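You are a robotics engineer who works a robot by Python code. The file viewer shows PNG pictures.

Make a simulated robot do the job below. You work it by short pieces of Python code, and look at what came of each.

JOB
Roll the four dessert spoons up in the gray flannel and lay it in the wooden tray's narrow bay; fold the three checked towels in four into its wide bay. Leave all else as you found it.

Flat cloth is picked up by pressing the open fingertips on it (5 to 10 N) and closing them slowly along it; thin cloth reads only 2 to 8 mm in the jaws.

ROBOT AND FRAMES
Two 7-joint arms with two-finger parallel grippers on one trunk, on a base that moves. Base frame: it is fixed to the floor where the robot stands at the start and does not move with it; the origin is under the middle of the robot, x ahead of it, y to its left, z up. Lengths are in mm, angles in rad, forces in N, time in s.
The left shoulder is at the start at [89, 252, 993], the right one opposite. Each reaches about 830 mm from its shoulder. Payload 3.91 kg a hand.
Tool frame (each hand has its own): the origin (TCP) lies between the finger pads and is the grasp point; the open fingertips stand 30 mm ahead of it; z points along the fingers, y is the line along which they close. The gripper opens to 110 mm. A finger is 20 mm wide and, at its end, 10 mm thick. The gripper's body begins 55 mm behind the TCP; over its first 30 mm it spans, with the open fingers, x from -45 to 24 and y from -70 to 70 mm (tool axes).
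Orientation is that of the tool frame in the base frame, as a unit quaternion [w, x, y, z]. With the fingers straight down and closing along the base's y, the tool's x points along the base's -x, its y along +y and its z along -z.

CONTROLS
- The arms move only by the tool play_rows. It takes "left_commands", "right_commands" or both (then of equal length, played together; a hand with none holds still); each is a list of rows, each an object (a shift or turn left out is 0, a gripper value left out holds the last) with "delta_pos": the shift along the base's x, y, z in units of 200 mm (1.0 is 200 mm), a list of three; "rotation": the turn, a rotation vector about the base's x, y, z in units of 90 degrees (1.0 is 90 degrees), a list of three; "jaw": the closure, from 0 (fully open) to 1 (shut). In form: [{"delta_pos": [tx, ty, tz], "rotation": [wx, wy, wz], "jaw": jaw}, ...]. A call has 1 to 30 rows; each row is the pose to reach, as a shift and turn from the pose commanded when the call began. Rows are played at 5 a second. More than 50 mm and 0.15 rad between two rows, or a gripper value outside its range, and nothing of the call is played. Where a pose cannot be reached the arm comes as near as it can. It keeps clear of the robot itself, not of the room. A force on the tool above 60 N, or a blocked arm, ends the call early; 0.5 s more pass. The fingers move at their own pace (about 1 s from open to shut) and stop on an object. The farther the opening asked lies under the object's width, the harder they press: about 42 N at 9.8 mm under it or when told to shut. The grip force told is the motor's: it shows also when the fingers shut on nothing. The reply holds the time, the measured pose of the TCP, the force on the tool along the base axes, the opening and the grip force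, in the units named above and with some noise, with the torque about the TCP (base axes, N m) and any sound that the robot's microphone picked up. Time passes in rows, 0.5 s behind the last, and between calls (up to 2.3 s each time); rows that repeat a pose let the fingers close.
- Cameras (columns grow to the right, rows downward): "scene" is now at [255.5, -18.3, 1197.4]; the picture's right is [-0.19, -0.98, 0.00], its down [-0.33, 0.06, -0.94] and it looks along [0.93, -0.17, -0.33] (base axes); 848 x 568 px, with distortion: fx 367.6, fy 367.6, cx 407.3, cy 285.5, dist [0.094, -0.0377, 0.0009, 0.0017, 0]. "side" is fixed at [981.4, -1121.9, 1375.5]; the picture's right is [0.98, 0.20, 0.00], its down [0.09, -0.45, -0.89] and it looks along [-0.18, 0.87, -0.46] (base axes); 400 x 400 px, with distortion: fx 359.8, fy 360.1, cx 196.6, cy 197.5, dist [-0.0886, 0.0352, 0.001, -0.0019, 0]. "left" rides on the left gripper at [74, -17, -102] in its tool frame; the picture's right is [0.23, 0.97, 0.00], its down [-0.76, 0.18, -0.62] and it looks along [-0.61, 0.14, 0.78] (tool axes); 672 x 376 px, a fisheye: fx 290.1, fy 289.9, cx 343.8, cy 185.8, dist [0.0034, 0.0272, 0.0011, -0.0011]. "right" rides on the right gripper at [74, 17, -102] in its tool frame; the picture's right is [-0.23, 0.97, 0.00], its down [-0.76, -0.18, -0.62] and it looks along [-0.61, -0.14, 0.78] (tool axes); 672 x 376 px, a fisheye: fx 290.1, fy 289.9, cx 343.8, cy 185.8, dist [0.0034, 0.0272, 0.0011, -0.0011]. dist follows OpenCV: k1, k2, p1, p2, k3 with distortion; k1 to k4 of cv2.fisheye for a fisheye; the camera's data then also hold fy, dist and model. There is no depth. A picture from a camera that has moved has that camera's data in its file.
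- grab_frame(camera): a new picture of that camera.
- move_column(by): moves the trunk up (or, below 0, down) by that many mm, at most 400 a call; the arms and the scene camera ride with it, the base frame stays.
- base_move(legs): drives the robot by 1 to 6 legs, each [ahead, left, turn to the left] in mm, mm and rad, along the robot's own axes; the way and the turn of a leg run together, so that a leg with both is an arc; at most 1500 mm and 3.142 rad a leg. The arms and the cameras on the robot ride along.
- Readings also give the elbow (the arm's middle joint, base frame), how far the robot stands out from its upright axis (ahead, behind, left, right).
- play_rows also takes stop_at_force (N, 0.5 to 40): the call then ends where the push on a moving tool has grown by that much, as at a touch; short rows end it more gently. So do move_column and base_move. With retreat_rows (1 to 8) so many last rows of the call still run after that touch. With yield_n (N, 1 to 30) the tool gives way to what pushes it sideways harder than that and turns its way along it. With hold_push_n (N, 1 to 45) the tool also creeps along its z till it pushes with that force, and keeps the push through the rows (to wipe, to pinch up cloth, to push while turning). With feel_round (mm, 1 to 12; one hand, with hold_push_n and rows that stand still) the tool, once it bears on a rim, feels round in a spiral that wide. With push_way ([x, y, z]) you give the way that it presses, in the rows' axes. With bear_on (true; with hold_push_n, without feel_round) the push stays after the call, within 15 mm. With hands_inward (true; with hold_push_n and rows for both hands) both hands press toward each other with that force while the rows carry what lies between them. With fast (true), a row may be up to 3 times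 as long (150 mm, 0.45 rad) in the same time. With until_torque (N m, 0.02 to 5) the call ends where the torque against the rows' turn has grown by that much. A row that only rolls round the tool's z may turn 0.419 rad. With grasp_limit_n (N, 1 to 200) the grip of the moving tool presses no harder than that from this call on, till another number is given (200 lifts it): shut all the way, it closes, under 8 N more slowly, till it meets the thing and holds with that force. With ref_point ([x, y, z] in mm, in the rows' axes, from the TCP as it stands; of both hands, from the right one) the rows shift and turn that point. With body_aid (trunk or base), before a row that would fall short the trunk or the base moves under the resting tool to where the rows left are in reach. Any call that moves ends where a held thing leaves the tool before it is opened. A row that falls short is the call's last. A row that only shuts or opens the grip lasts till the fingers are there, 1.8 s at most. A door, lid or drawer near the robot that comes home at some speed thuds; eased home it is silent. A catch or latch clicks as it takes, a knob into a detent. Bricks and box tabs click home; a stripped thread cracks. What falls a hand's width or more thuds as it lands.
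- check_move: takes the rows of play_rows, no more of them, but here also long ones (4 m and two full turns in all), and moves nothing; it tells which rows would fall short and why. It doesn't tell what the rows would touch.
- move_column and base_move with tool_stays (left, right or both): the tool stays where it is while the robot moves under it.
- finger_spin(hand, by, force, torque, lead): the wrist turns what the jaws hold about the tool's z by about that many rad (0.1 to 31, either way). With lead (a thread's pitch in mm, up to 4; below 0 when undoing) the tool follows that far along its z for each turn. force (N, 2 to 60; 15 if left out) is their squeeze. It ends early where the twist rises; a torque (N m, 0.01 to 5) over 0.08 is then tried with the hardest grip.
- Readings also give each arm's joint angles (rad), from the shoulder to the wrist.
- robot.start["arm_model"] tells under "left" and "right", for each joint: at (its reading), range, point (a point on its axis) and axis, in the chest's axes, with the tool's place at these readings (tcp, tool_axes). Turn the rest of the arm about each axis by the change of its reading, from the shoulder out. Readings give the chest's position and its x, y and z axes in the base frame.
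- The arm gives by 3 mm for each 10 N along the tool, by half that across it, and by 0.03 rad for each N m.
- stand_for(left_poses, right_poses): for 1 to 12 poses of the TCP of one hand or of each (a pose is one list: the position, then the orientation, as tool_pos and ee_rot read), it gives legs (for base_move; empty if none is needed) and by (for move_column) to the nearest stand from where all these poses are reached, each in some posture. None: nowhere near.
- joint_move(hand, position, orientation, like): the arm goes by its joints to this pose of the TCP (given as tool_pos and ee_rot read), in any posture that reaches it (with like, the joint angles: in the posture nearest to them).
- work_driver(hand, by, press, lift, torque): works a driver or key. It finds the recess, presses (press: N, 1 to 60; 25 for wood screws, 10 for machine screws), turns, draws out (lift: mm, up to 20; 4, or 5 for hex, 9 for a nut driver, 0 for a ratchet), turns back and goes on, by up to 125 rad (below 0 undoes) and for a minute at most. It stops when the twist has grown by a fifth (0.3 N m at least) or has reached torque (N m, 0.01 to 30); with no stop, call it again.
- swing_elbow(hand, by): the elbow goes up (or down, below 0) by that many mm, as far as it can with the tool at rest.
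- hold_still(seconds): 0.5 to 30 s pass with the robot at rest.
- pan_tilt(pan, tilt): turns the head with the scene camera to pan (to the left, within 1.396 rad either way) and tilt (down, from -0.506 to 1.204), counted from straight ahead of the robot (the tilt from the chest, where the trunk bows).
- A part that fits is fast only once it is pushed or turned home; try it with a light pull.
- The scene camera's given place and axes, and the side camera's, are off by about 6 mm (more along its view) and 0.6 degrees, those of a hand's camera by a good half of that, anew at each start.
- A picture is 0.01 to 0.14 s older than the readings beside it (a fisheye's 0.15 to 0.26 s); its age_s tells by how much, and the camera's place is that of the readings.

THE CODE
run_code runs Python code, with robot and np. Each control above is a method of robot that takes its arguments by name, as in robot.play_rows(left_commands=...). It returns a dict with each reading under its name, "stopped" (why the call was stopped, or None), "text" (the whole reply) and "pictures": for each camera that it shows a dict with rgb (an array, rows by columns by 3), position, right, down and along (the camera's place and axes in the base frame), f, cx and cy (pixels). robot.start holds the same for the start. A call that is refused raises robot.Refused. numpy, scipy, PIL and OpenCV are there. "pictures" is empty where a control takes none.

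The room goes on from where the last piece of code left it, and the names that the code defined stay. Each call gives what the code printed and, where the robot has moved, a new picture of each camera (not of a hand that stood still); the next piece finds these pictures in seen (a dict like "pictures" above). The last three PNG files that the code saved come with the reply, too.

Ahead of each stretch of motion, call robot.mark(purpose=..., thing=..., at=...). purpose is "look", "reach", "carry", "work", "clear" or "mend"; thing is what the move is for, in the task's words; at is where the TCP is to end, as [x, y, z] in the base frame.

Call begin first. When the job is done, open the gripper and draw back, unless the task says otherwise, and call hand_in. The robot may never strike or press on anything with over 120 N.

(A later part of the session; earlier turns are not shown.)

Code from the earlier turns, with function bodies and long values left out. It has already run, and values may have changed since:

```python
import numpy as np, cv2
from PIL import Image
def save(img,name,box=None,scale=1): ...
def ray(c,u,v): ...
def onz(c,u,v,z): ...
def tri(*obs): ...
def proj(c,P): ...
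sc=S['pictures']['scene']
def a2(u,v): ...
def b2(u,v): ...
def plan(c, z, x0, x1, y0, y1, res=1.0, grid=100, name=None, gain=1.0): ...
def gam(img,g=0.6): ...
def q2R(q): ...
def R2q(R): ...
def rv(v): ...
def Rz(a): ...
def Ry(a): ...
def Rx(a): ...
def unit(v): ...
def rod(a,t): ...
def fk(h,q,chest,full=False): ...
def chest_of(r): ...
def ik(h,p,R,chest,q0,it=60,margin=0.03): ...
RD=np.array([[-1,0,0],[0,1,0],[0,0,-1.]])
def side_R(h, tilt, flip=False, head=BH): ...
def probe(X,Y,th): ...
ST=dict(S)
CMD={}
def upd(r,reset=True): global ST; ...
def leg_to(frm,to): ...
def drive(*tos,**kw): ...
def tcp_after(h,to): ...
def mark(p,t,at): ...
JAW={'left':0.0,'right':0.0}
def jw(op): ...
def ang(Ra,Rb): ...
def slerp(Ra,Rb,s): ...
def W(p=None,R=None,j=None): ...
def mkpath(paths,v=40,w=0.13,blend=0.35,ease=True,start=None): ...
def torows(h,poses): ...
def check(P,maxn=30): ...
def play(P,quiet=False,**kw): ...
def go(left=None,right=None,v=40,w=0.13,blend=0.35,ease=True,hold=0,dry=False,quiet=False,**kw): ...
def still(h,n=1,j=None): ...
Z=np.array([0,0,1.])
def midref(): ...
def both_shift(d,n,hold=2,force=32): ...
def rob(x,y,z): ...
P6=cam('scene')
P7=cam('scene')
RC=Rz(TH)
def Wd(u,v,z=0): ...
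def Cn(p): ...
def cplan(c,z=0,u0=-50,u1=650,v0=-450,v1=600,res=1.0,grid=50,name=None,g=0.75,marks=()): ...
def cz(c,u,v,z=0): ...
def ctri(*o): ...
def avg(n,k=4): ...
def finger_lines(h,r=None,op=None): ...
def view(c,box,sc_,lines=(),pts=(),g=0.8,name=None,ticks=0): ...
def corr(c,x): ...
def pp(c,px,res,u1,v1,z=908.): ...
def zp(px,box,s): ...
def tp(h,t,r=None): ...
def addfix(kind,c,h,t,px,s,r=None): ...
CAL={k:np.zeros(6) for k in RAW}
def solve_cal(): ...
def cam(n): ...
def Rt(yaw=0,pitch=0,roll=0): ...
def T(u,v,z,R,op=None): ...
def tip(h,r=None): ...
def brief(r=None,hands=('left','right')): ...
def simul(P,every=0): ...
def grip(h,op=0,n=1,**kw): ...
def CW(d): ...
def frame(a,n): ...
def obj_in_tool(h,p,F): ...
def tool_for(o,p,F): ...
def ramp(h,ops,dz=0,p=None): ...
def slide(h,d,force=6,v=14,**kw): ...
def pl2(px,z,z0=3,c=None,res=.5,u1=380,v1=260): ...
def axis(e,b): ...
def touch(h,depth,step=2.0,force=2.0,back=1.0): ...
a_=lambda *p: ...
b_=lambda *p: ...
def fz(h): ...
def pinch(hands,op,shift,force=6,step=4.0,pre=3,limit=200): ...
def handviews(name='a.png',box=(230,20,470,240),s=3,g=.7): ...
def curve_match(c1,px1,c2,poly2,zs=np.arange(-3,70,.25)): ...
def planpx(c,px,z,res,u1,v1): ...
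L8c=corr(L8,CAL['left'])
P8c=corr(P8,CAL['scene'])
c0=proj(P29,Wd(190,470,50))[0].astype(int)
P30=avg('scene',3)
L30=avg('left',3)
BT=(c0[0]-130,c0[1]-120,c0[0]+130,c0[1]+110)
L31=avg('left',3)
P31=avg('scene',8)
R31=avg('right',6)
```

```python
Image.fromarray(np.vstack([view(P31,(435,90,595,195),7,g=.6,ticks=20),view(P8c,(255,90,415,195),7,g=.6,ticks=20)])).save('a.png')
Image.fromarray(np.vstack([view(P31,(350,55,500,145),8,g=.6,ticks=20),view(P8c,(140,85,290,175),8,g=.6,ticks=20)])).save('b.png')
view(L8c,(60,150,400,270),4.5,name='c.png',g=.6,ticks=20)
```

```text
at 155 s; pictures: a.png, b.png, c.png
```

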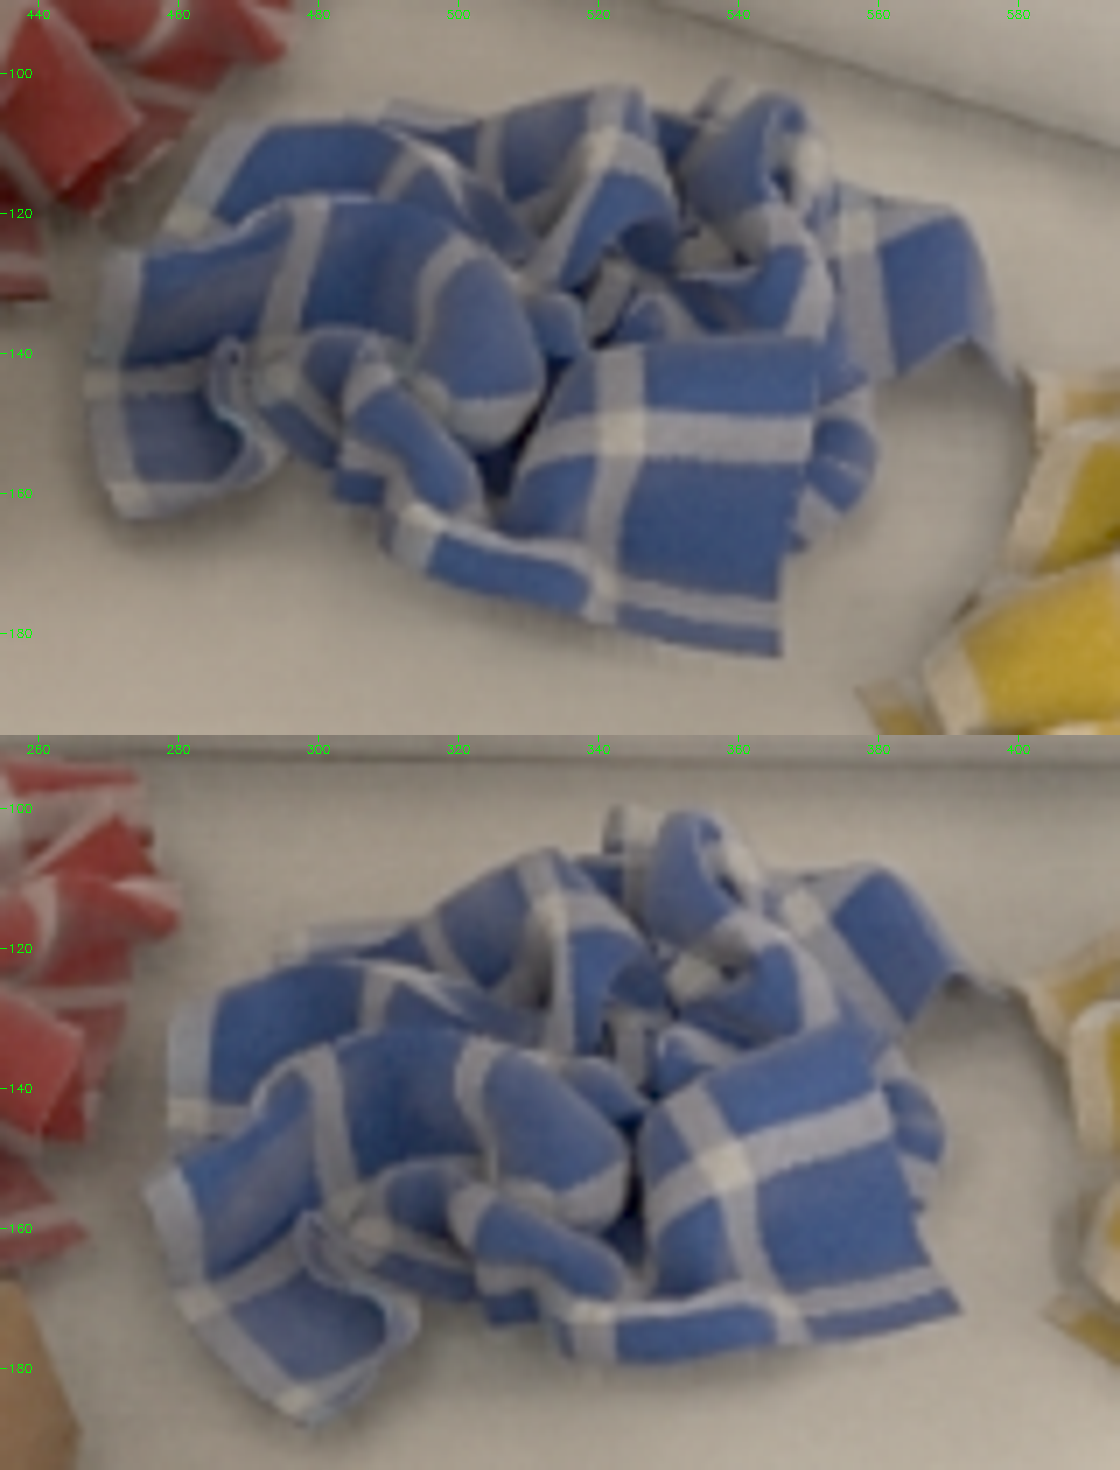

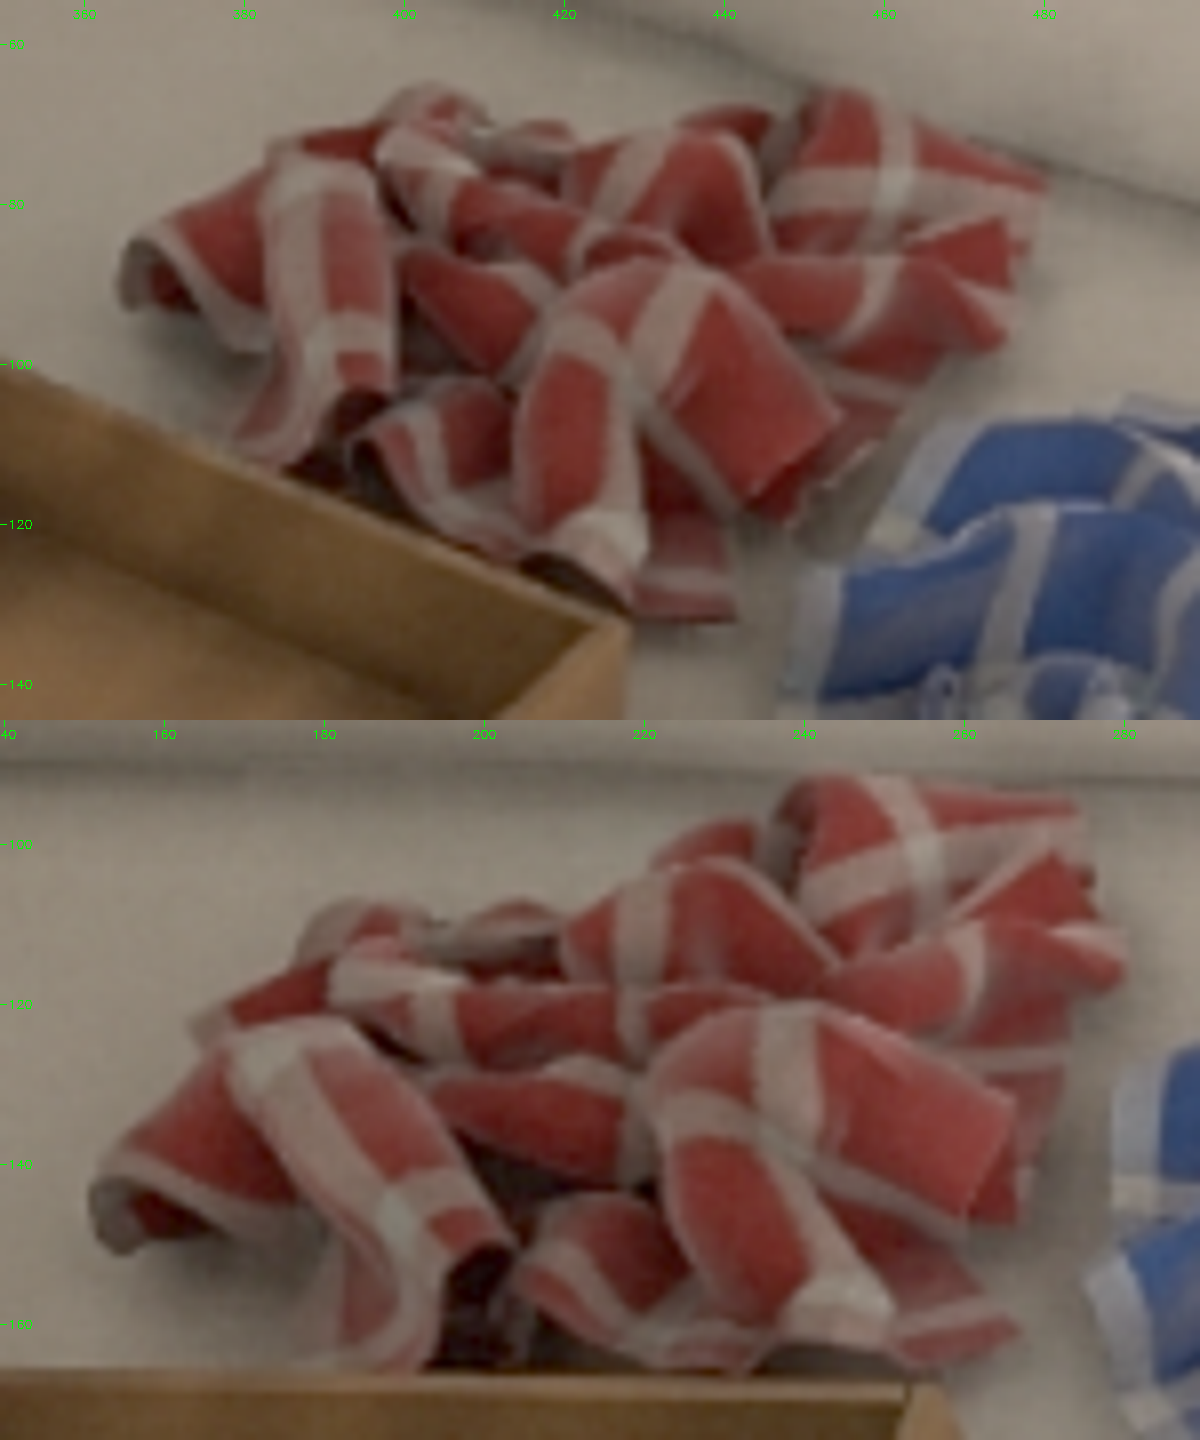

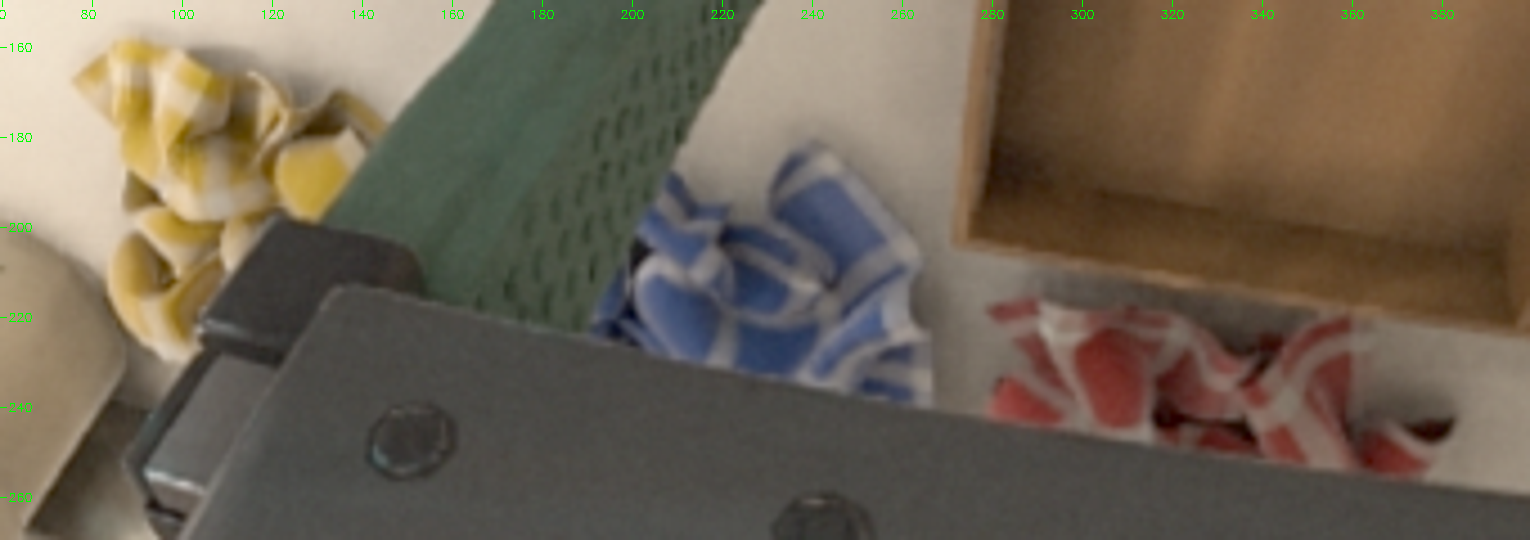

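```python
A=lambda *p:(P31,*zp(p,(550,120),8));B=lambda *p:(P8c,*zp(p,(395,85),10));C_=lambda *p:(R31,*zp(p,(485,140),7))
print('NR',ctri(A(1095,941),B(1208,862),C_(92,398)))
print('near edge s1',ctri(A(848,937),B(1012,958),C_(290,262)))
print('near edge s2',ctri(A(585,858),B(762,986),C_(505,195)))
print('right edge',cz(*A(975,765),1),cz(*B(1030,742),1),cz(*A(1040,870),1))
print('NL',ctri(A(57,543),B(88,878),C_(803,147)),cz(*A(57,543),1),cz(*B(88,878),1),cz(*C_(803,147),1))
print('bend',ctri(A(160,680),B(268,968),C_(853,212)),cz(*A(160,680),1),cz(*B(268,968),1))
print('left edge',cz(*A(130,520),1),cz(*B(150,835),1))
print('fold low',ctri(A(178,607),B(235,890)),'fold left',ctri(A(135,525),B(152,800)),'arch',ctri(A(245,618),B(330,872)))
a=cplan(P31,z=2,u0=340,u1=620,v0=-220,v1=50,res=.4,grid=20);b=cplan(P8c,z=2,u0=340,u1=620,v0=-220,v1=50,res=.4,grid=20)
Image.fromarray(np.hstack([a,b])).save('a.png')
print('cabinet',ctri((corr(sc,CAL['scene']),617,49),(corr(P7,CAL['scene']),650,0)), [cz(corr(sc,CAL['scene']),617,49,z) for z in (470,480,490,500)])
save(P6['rgb'],'b.png')
```

```text
NR (array([ 405.2, -185.1,    1.7]), [0.7, 0.6, 0.8])
near edge s1 (array([ 379.6, -147.7,    3.4]), [0.9, 0.9, 0.5])
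near edge s2 (array([ 370.3, -102.8,    6.3]), [0.2, 0.6, 0.9])
right edge [ 440.2 -156.6    1. ] [ 438.1 -157.8    1. ] [ 418.6 -173.4    1. ]
NL (array([408.8,  12.6, -11.3]), [7.4, 6.3, 13.7]) [405.   13.8   1. ] [403.9  12.8   1. ] [379.4 -17.1   1. ]
bend (array([374.9, -18.5,  11.9]), [6.1, 4.4, 10.4]) [378.4 -19.1   1. ] [380.7 -18.7   1. ]
left edge [419.8   3.9   1. ] [415.2   1.8   1. ]
fold low (array([409.5, -13.6,  -6.5]), [0.0, 0.0]) fold left (array([413.9,   1.7,   7.3]), [1.8, 1.8]) arch (array([375. , -28.1,  25.7]), [0.5, 0.5])
cabinet (array([ 126.6, -191.5,  465.6]), [72.8, 72.8]) [array([ 185.2, -305.3,  470. ]), array([ 228.6, -329.5,  480. ]), array([ 272. , -353.6,  490. ]), array([ 315.4, -377.8,  500. ])]
at 155 s; pictures: a.png, b.png
```

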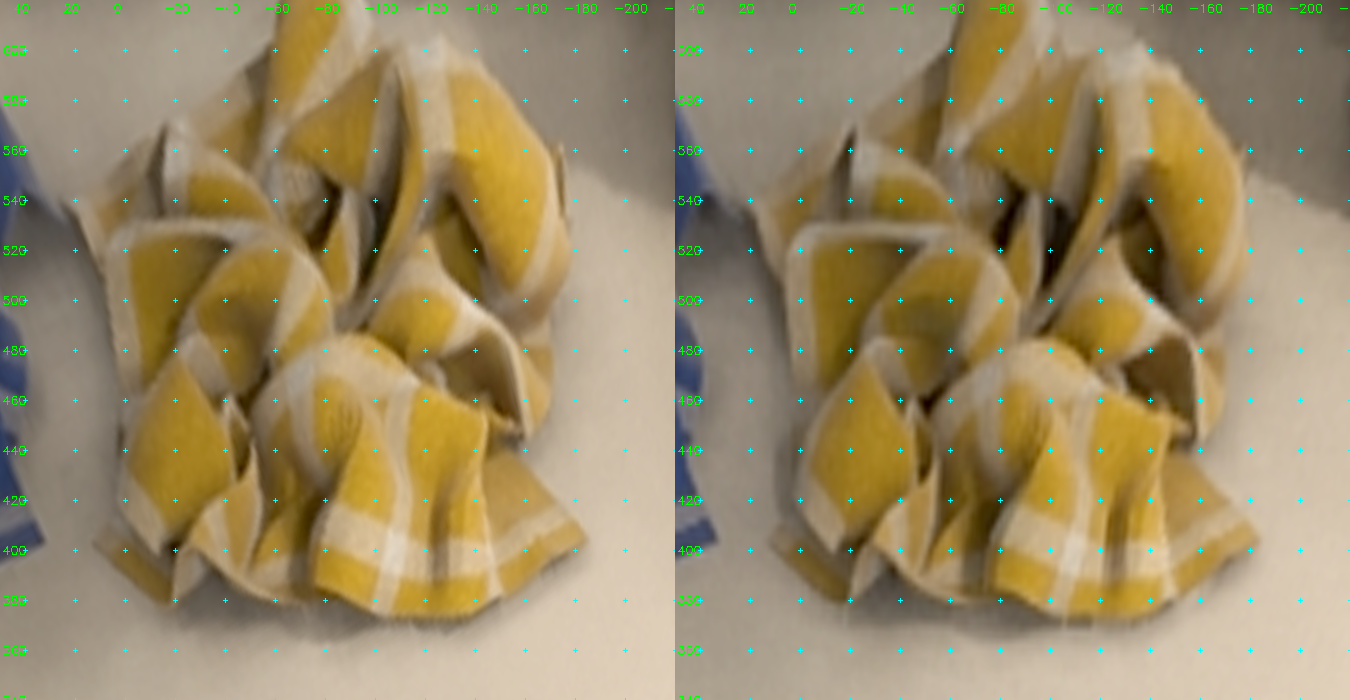

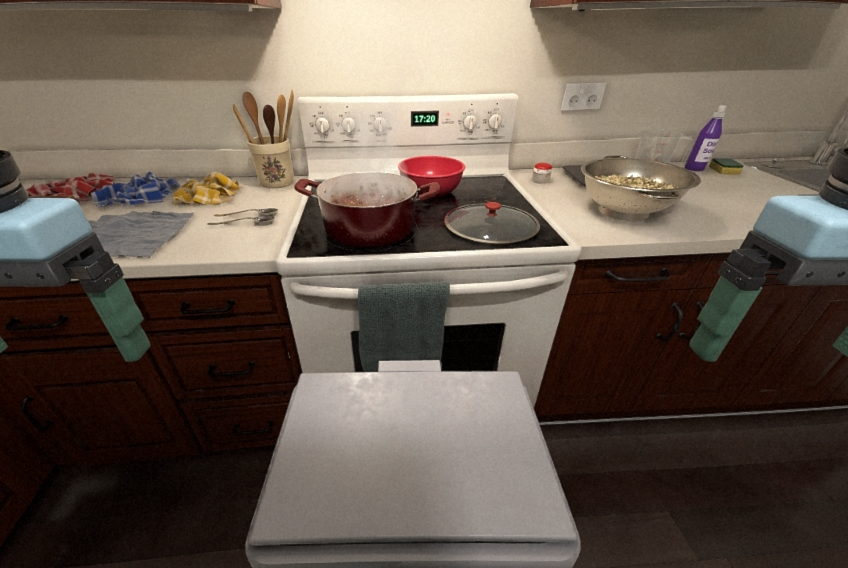

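```python
def Rl(yaw,lean=0,roll=0):
    """yaw about up, then lean about the closing axis (fingers tip away from the camera's side)"""
    return RC@Rz(np.radians(yaw))@Ry(-np.radians(lean))@Rx(np.radians(roll))@RD
def lowpt(R,op=0):
    """offset (counter axes) from the tips' middle to the middle of their lowest edge"""
    x=RC.T@R[:,0]
    return (10*x*(1 if x[2]<0 else -1)) if abs(x[2])>0.05 else np.zeros(3)
def TC(u,v,z,R,op=None):
    q=np.array([u,v,z])-lowpt(R);return T(*q,R,op)
def run(paths,v=40,w=.13,blend=.35,hold=0,chk=True,**kw):
    P=mkpath(paths,v,w,blend)
    for h in P: P[h]+=[P[h][-1]]*hold
    ch=chest_of(ST);bad=False
    for h,l in P.items():
        q=np.array(ST[h+'_joint angles']);worst=0;mc=1e9
        for p,R,j in l:
            q,ep,er,pts=ik(h,p,R,ch,q);worst=max(worst,ep+er*200)
            for c,rad in ((Cn(pts[3]),62),(Cn(pts[5]),60),(Cn((pts[3]+pts[5])/2),70)):
                d_pot=np.hypot(max(0,np.hypot(c[0]-122,c[1]+627)-140),max(0,c[2]-135))-rad
                d_han=np.linalg.norm(np.maximum(0,np.abs(c-[150,-470,122])-[45,32,12]))-rad
                d_cab=np.hypot(max(0,310-c[0]),max(0,470-c[2]))-rad
                mc=min(mc,d_pot,d_han,d_cab)
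        if worst>2 or mc<20: print('sim',h,'worst',round(worst,1),'clearance',round(mc),'q',q.round(2));bad=bad or mc<5
    if chk:
        c_=check(P)
        if 'every row' not in c_['text']: bad=True
    if bad: print('NOT PLAYED');return None
    return play(P,**kw)
cR=np.array([405.2,-185.1]);dR=unit([379.6-405.2,-147.7+185.1]);nR=np.array([dR[1],-dR[0]]);yR=np.degrees(np.arctan2(-dR[0],dR[1]));print(dR,nR,yR)
RyR=Rl(yR,22);pR=cR+dR*19.5+nR*7
mark('reach','yellow checked towel',Wd(*pR,35))
upd(robot.pan_tilt(pan=0,tilt=0.85),False)
wr=[T(300,-270,110,Rl(yR*.5,12),28),TC(*(pR-nR*8),45,RyR,24),TC(*pR,4,RyR,24)]
wl=[T(220,300,150,Rl(50,5),28),T(260,170,130,Rl(-10,12),26),T(290,120,110,Rl(-25,15),24)]
r=run({'left':wl,'right':wr},v=36,w=.14)
R32=avg('right',3);L32=avg('left',3)
view(R32,(200,40,520,260),4,finger_lines('right'),name='a.png')
```

```text
[-0.5648421   0.82519901] [0.82519901 0.5648421 ] 34.39132723847227
check 20 rows: every row is in reach
t 160.7 stopped: None
  left tip [290.1 119.8 109.4] z [ 0.23 -0.11 -0.97] y [ 0.43  0.9  -0.  ] F [ 0.3 -0.1 -0.3] open 23.4 grip 0.0 q [1.92, 0.77, -1.46, 1.66, -1.68, 1.45, -2.68] elb [ 25. 365. 286.]
  right tip [ 408.2 -160.9    7.5] z [ 0.31  0.21 -0.93] y [-0.57  0.83 -0.  ] F [-0.5 -1.7  0.3] open 23.4 grip 0.1 q [1.76, 0.21, -1.49, 0.95, -1.78, 1.14, -3.0] elb [  92. -391.  232.]
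at 161 s; pictures: scene, right, left, side, a.png
```

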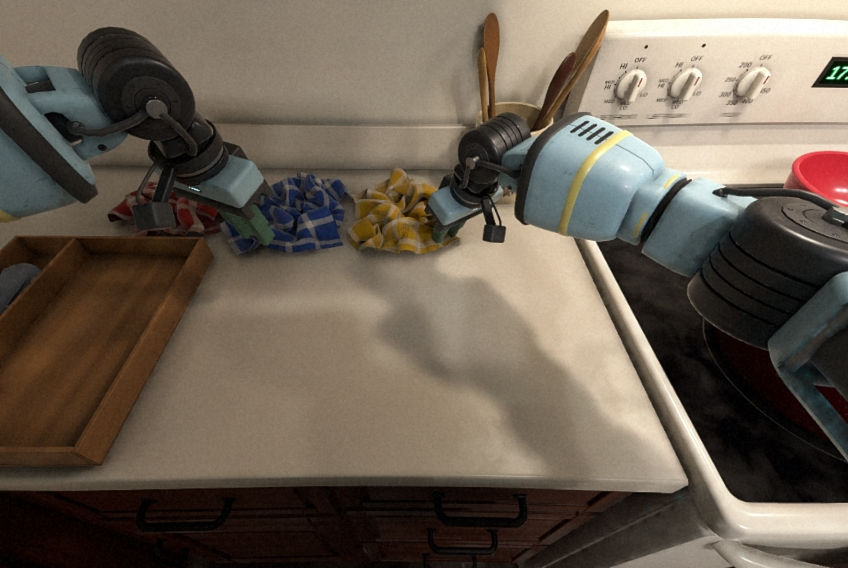

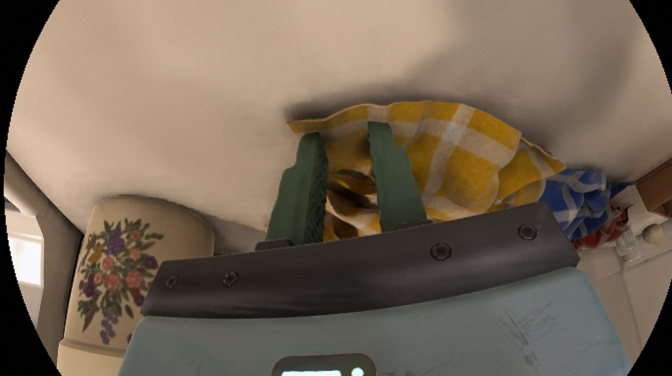

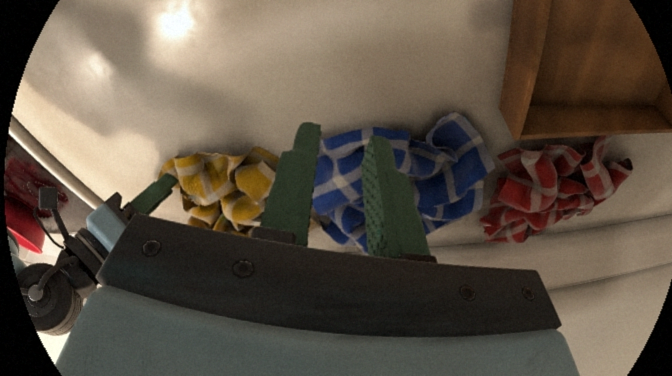

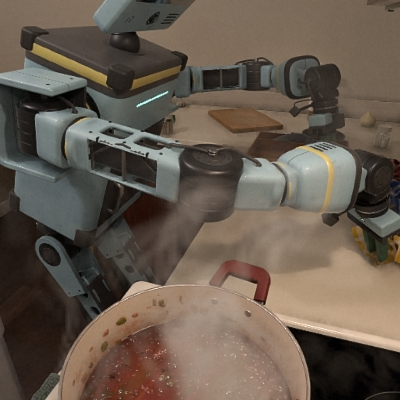

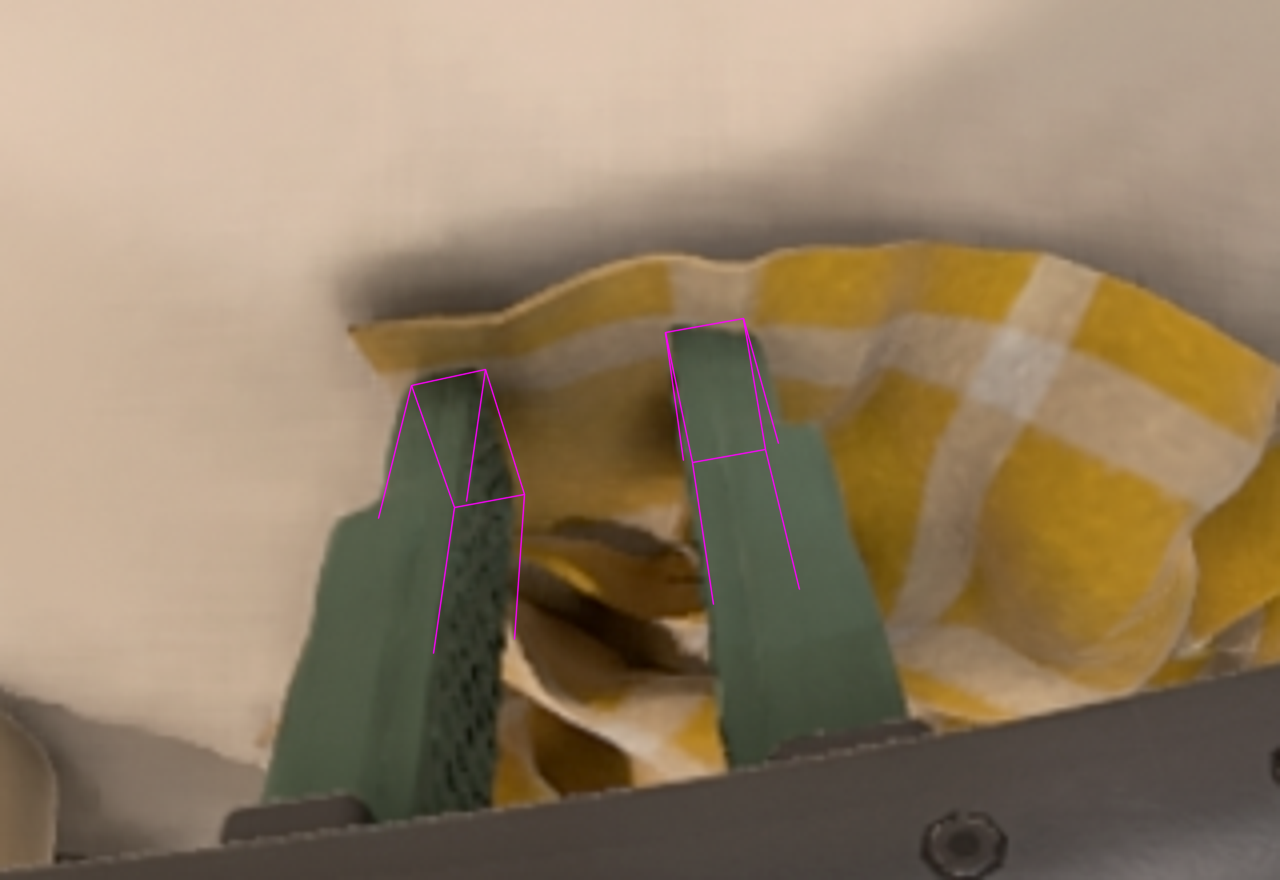

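```python
def pinch(hands,op,shift={},force=6,step=4.0,pre=3,limit=200,preshift={}):
    n=int(np.ceil(op/step));P={}
    for h in hands:
        p,R=CMD[h];d=CW(shift.get(h,[0,0,0]));p=p+CW(preshift.get(h,[0,0,0]))
        P[h]=[(p,R,JAW[h])]*pre+[(p+d*(i+1)/n,R,jw(op*(1-(i+1)/n))) for i in range(n)]
        P[h]+=[P[h][-1]]*1
    r=play(P,hold_push_n=force,grasp_limit_n=limit,push_way=[0,0,-1])
    for h in hands: CMD[h]=(CMD[h][0]-Z*0.28*max(0,fz(h)),CMD[h][1])
    return r
mark('work','yellow checked towel',Wd(*pR,33))
r=pinch(('right',),24,preshift={'right':[*(-3*nR-4*dR),0]})
R33=avg('right',2);view(R33,(200,40,520,260),4,name='a.png')
```

```text
t 163.4 stopped: None
  right tip [ 408.2 -165.2    4.4] z [ 0.31  0.21 -0.93] y [-0.57  0.82 -0.  ] F [-0.5 -1.2  5.4] open 1.3 grip 41.8 q [1.75, 0.22, -1.49, 0.96, -1.78, 1.13, -3.0] elb [  92. -395.  230.]
at 163 s; pictures: scene, right, side, a.png
```

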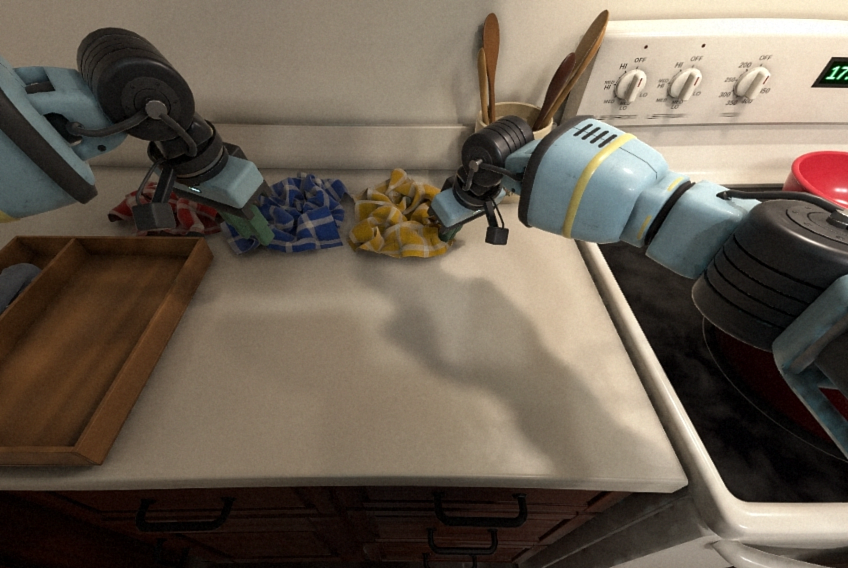

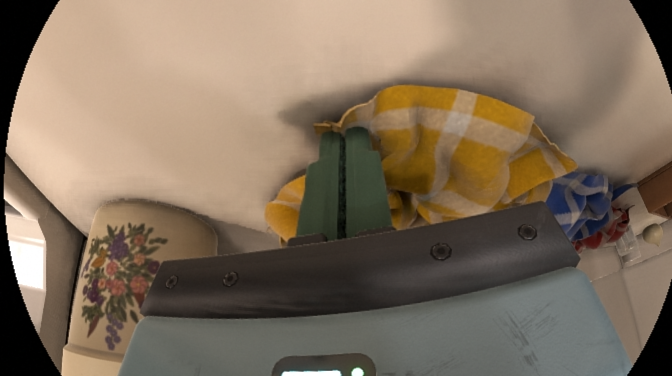

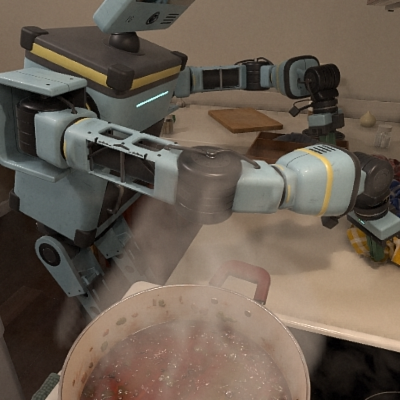

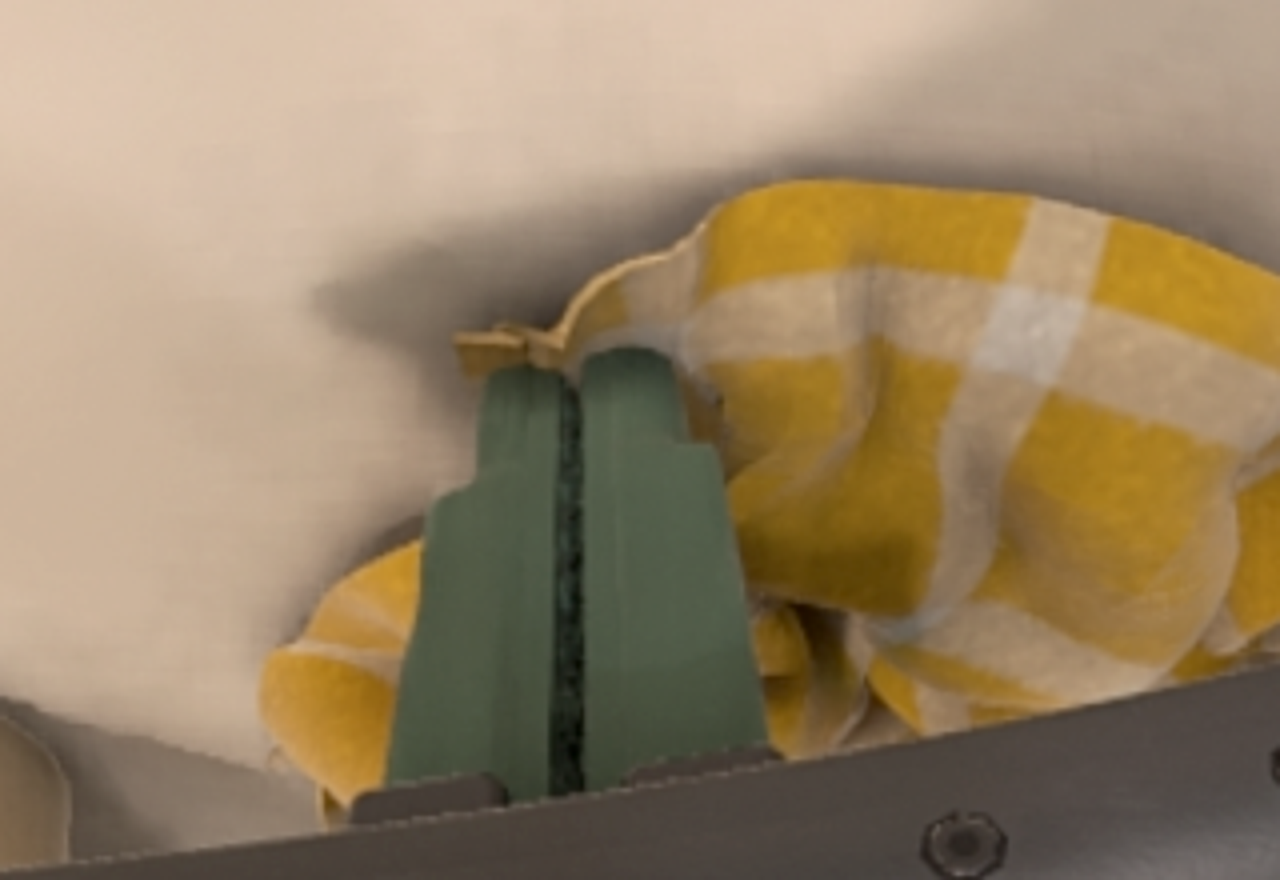

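```python
L33=avg('left',6);P33=avg('scene',6)
view(L33,(150,120,310,240),8,name='a.png',g=.55,ticks=20);view(P33,(325,165,465,275),9,name='b.png',g=.7,ticks=20)
```

```text
at 163 s; pictures: a.png, b.png
```

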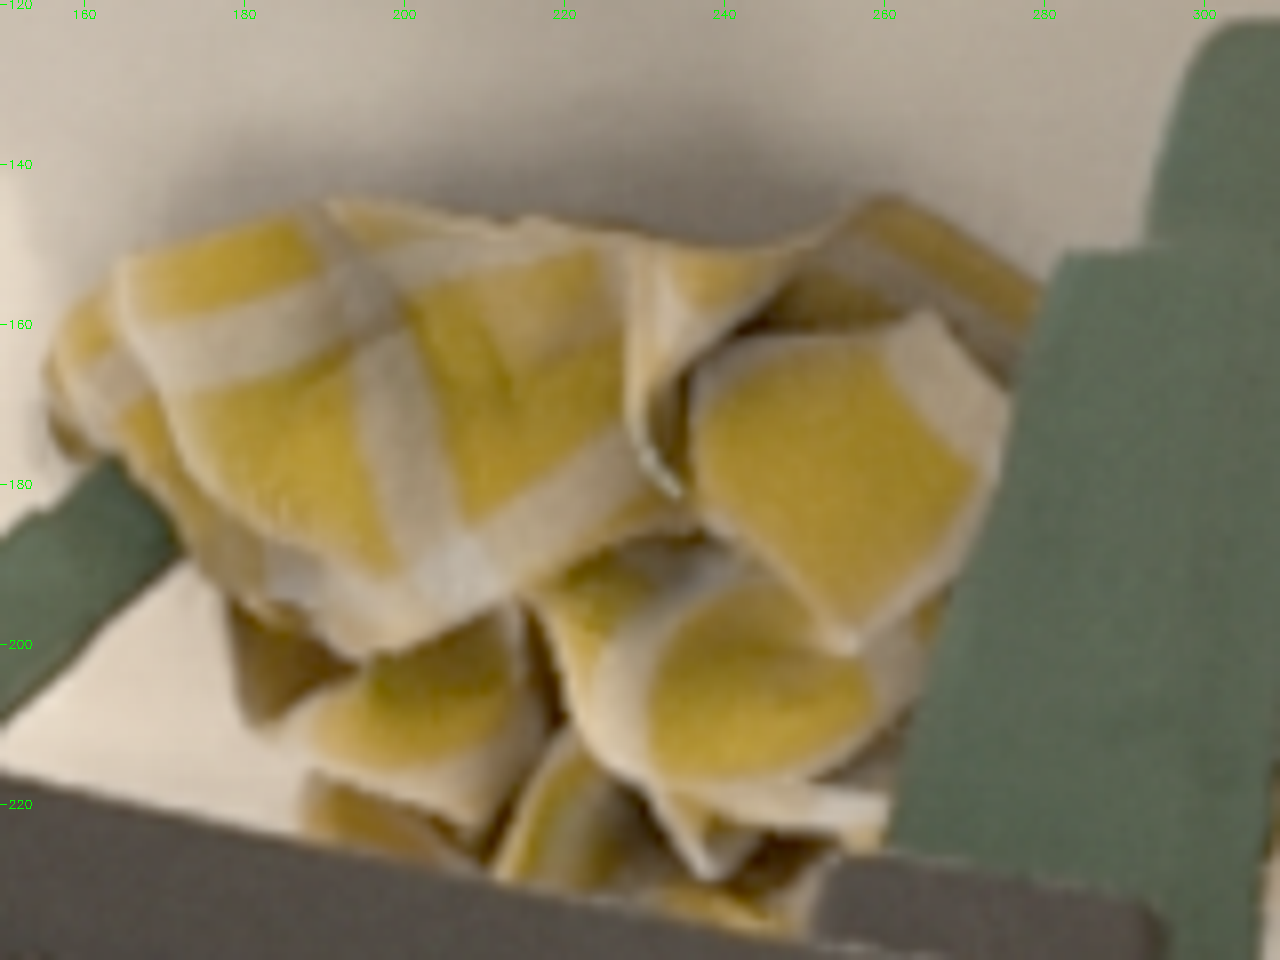

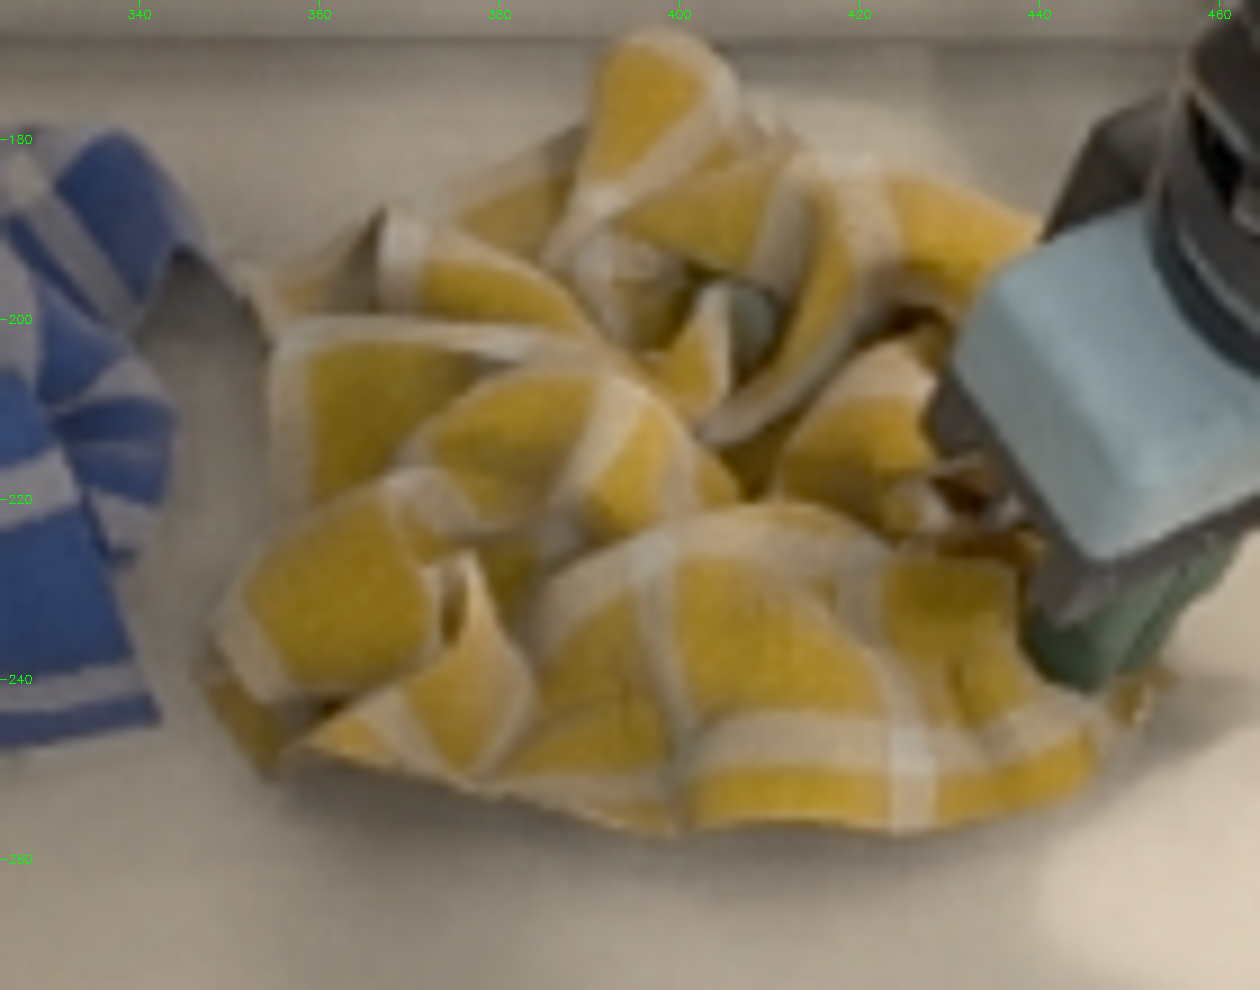

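```python
mark('work','yellow checked towel',Wd(335,-225,42))
wr=[T(400,-172,14,Rl(32,22)),T(335,-228,14,Rl(22,20))]
wl=[T(295,95,105,Rl(-27,15),24),T(305,10,75,Rl(-35,15),24)]
r=run({'left':wl,'right':wr},v=18,chk=False)
L34=avg('left',4);P34=avg('scene',4)
view(L34,(170,40,450,250),4.5,name='a.png',g=.55,ticks=20);view(P34,(330,170,520,310),7,name='b.png',g=.7,ticks=20)
```

```text
t 165.5 stopped: None
  left tip [304.9   9.   73.8] z [ 0.22 -0.14 -0.97] y [0.58 0.82 0.01] F [ 0.6 -0.7 -0.4] open 23.4 grip 0.1 q [1.87, 0.5, -1.48, 1.52, -1.73, 1.39, -2.73] elb [ 72. 287. 270.]
  right tip [ 334.6 -229.1   11.9] z [ 0.32  0.12 -0.94] y [-0.38  0.93 -0.  ] F [ 0.2 -1.2  0.1] open 1.3 grip 42.0 q [1.77, 0.52, -1.54, 1.48, -1.9, 1.23, -2.53] elb [  64. -490.  238.]
at 165 s; pictures: scene, right, left, side, a.png, b.png
```

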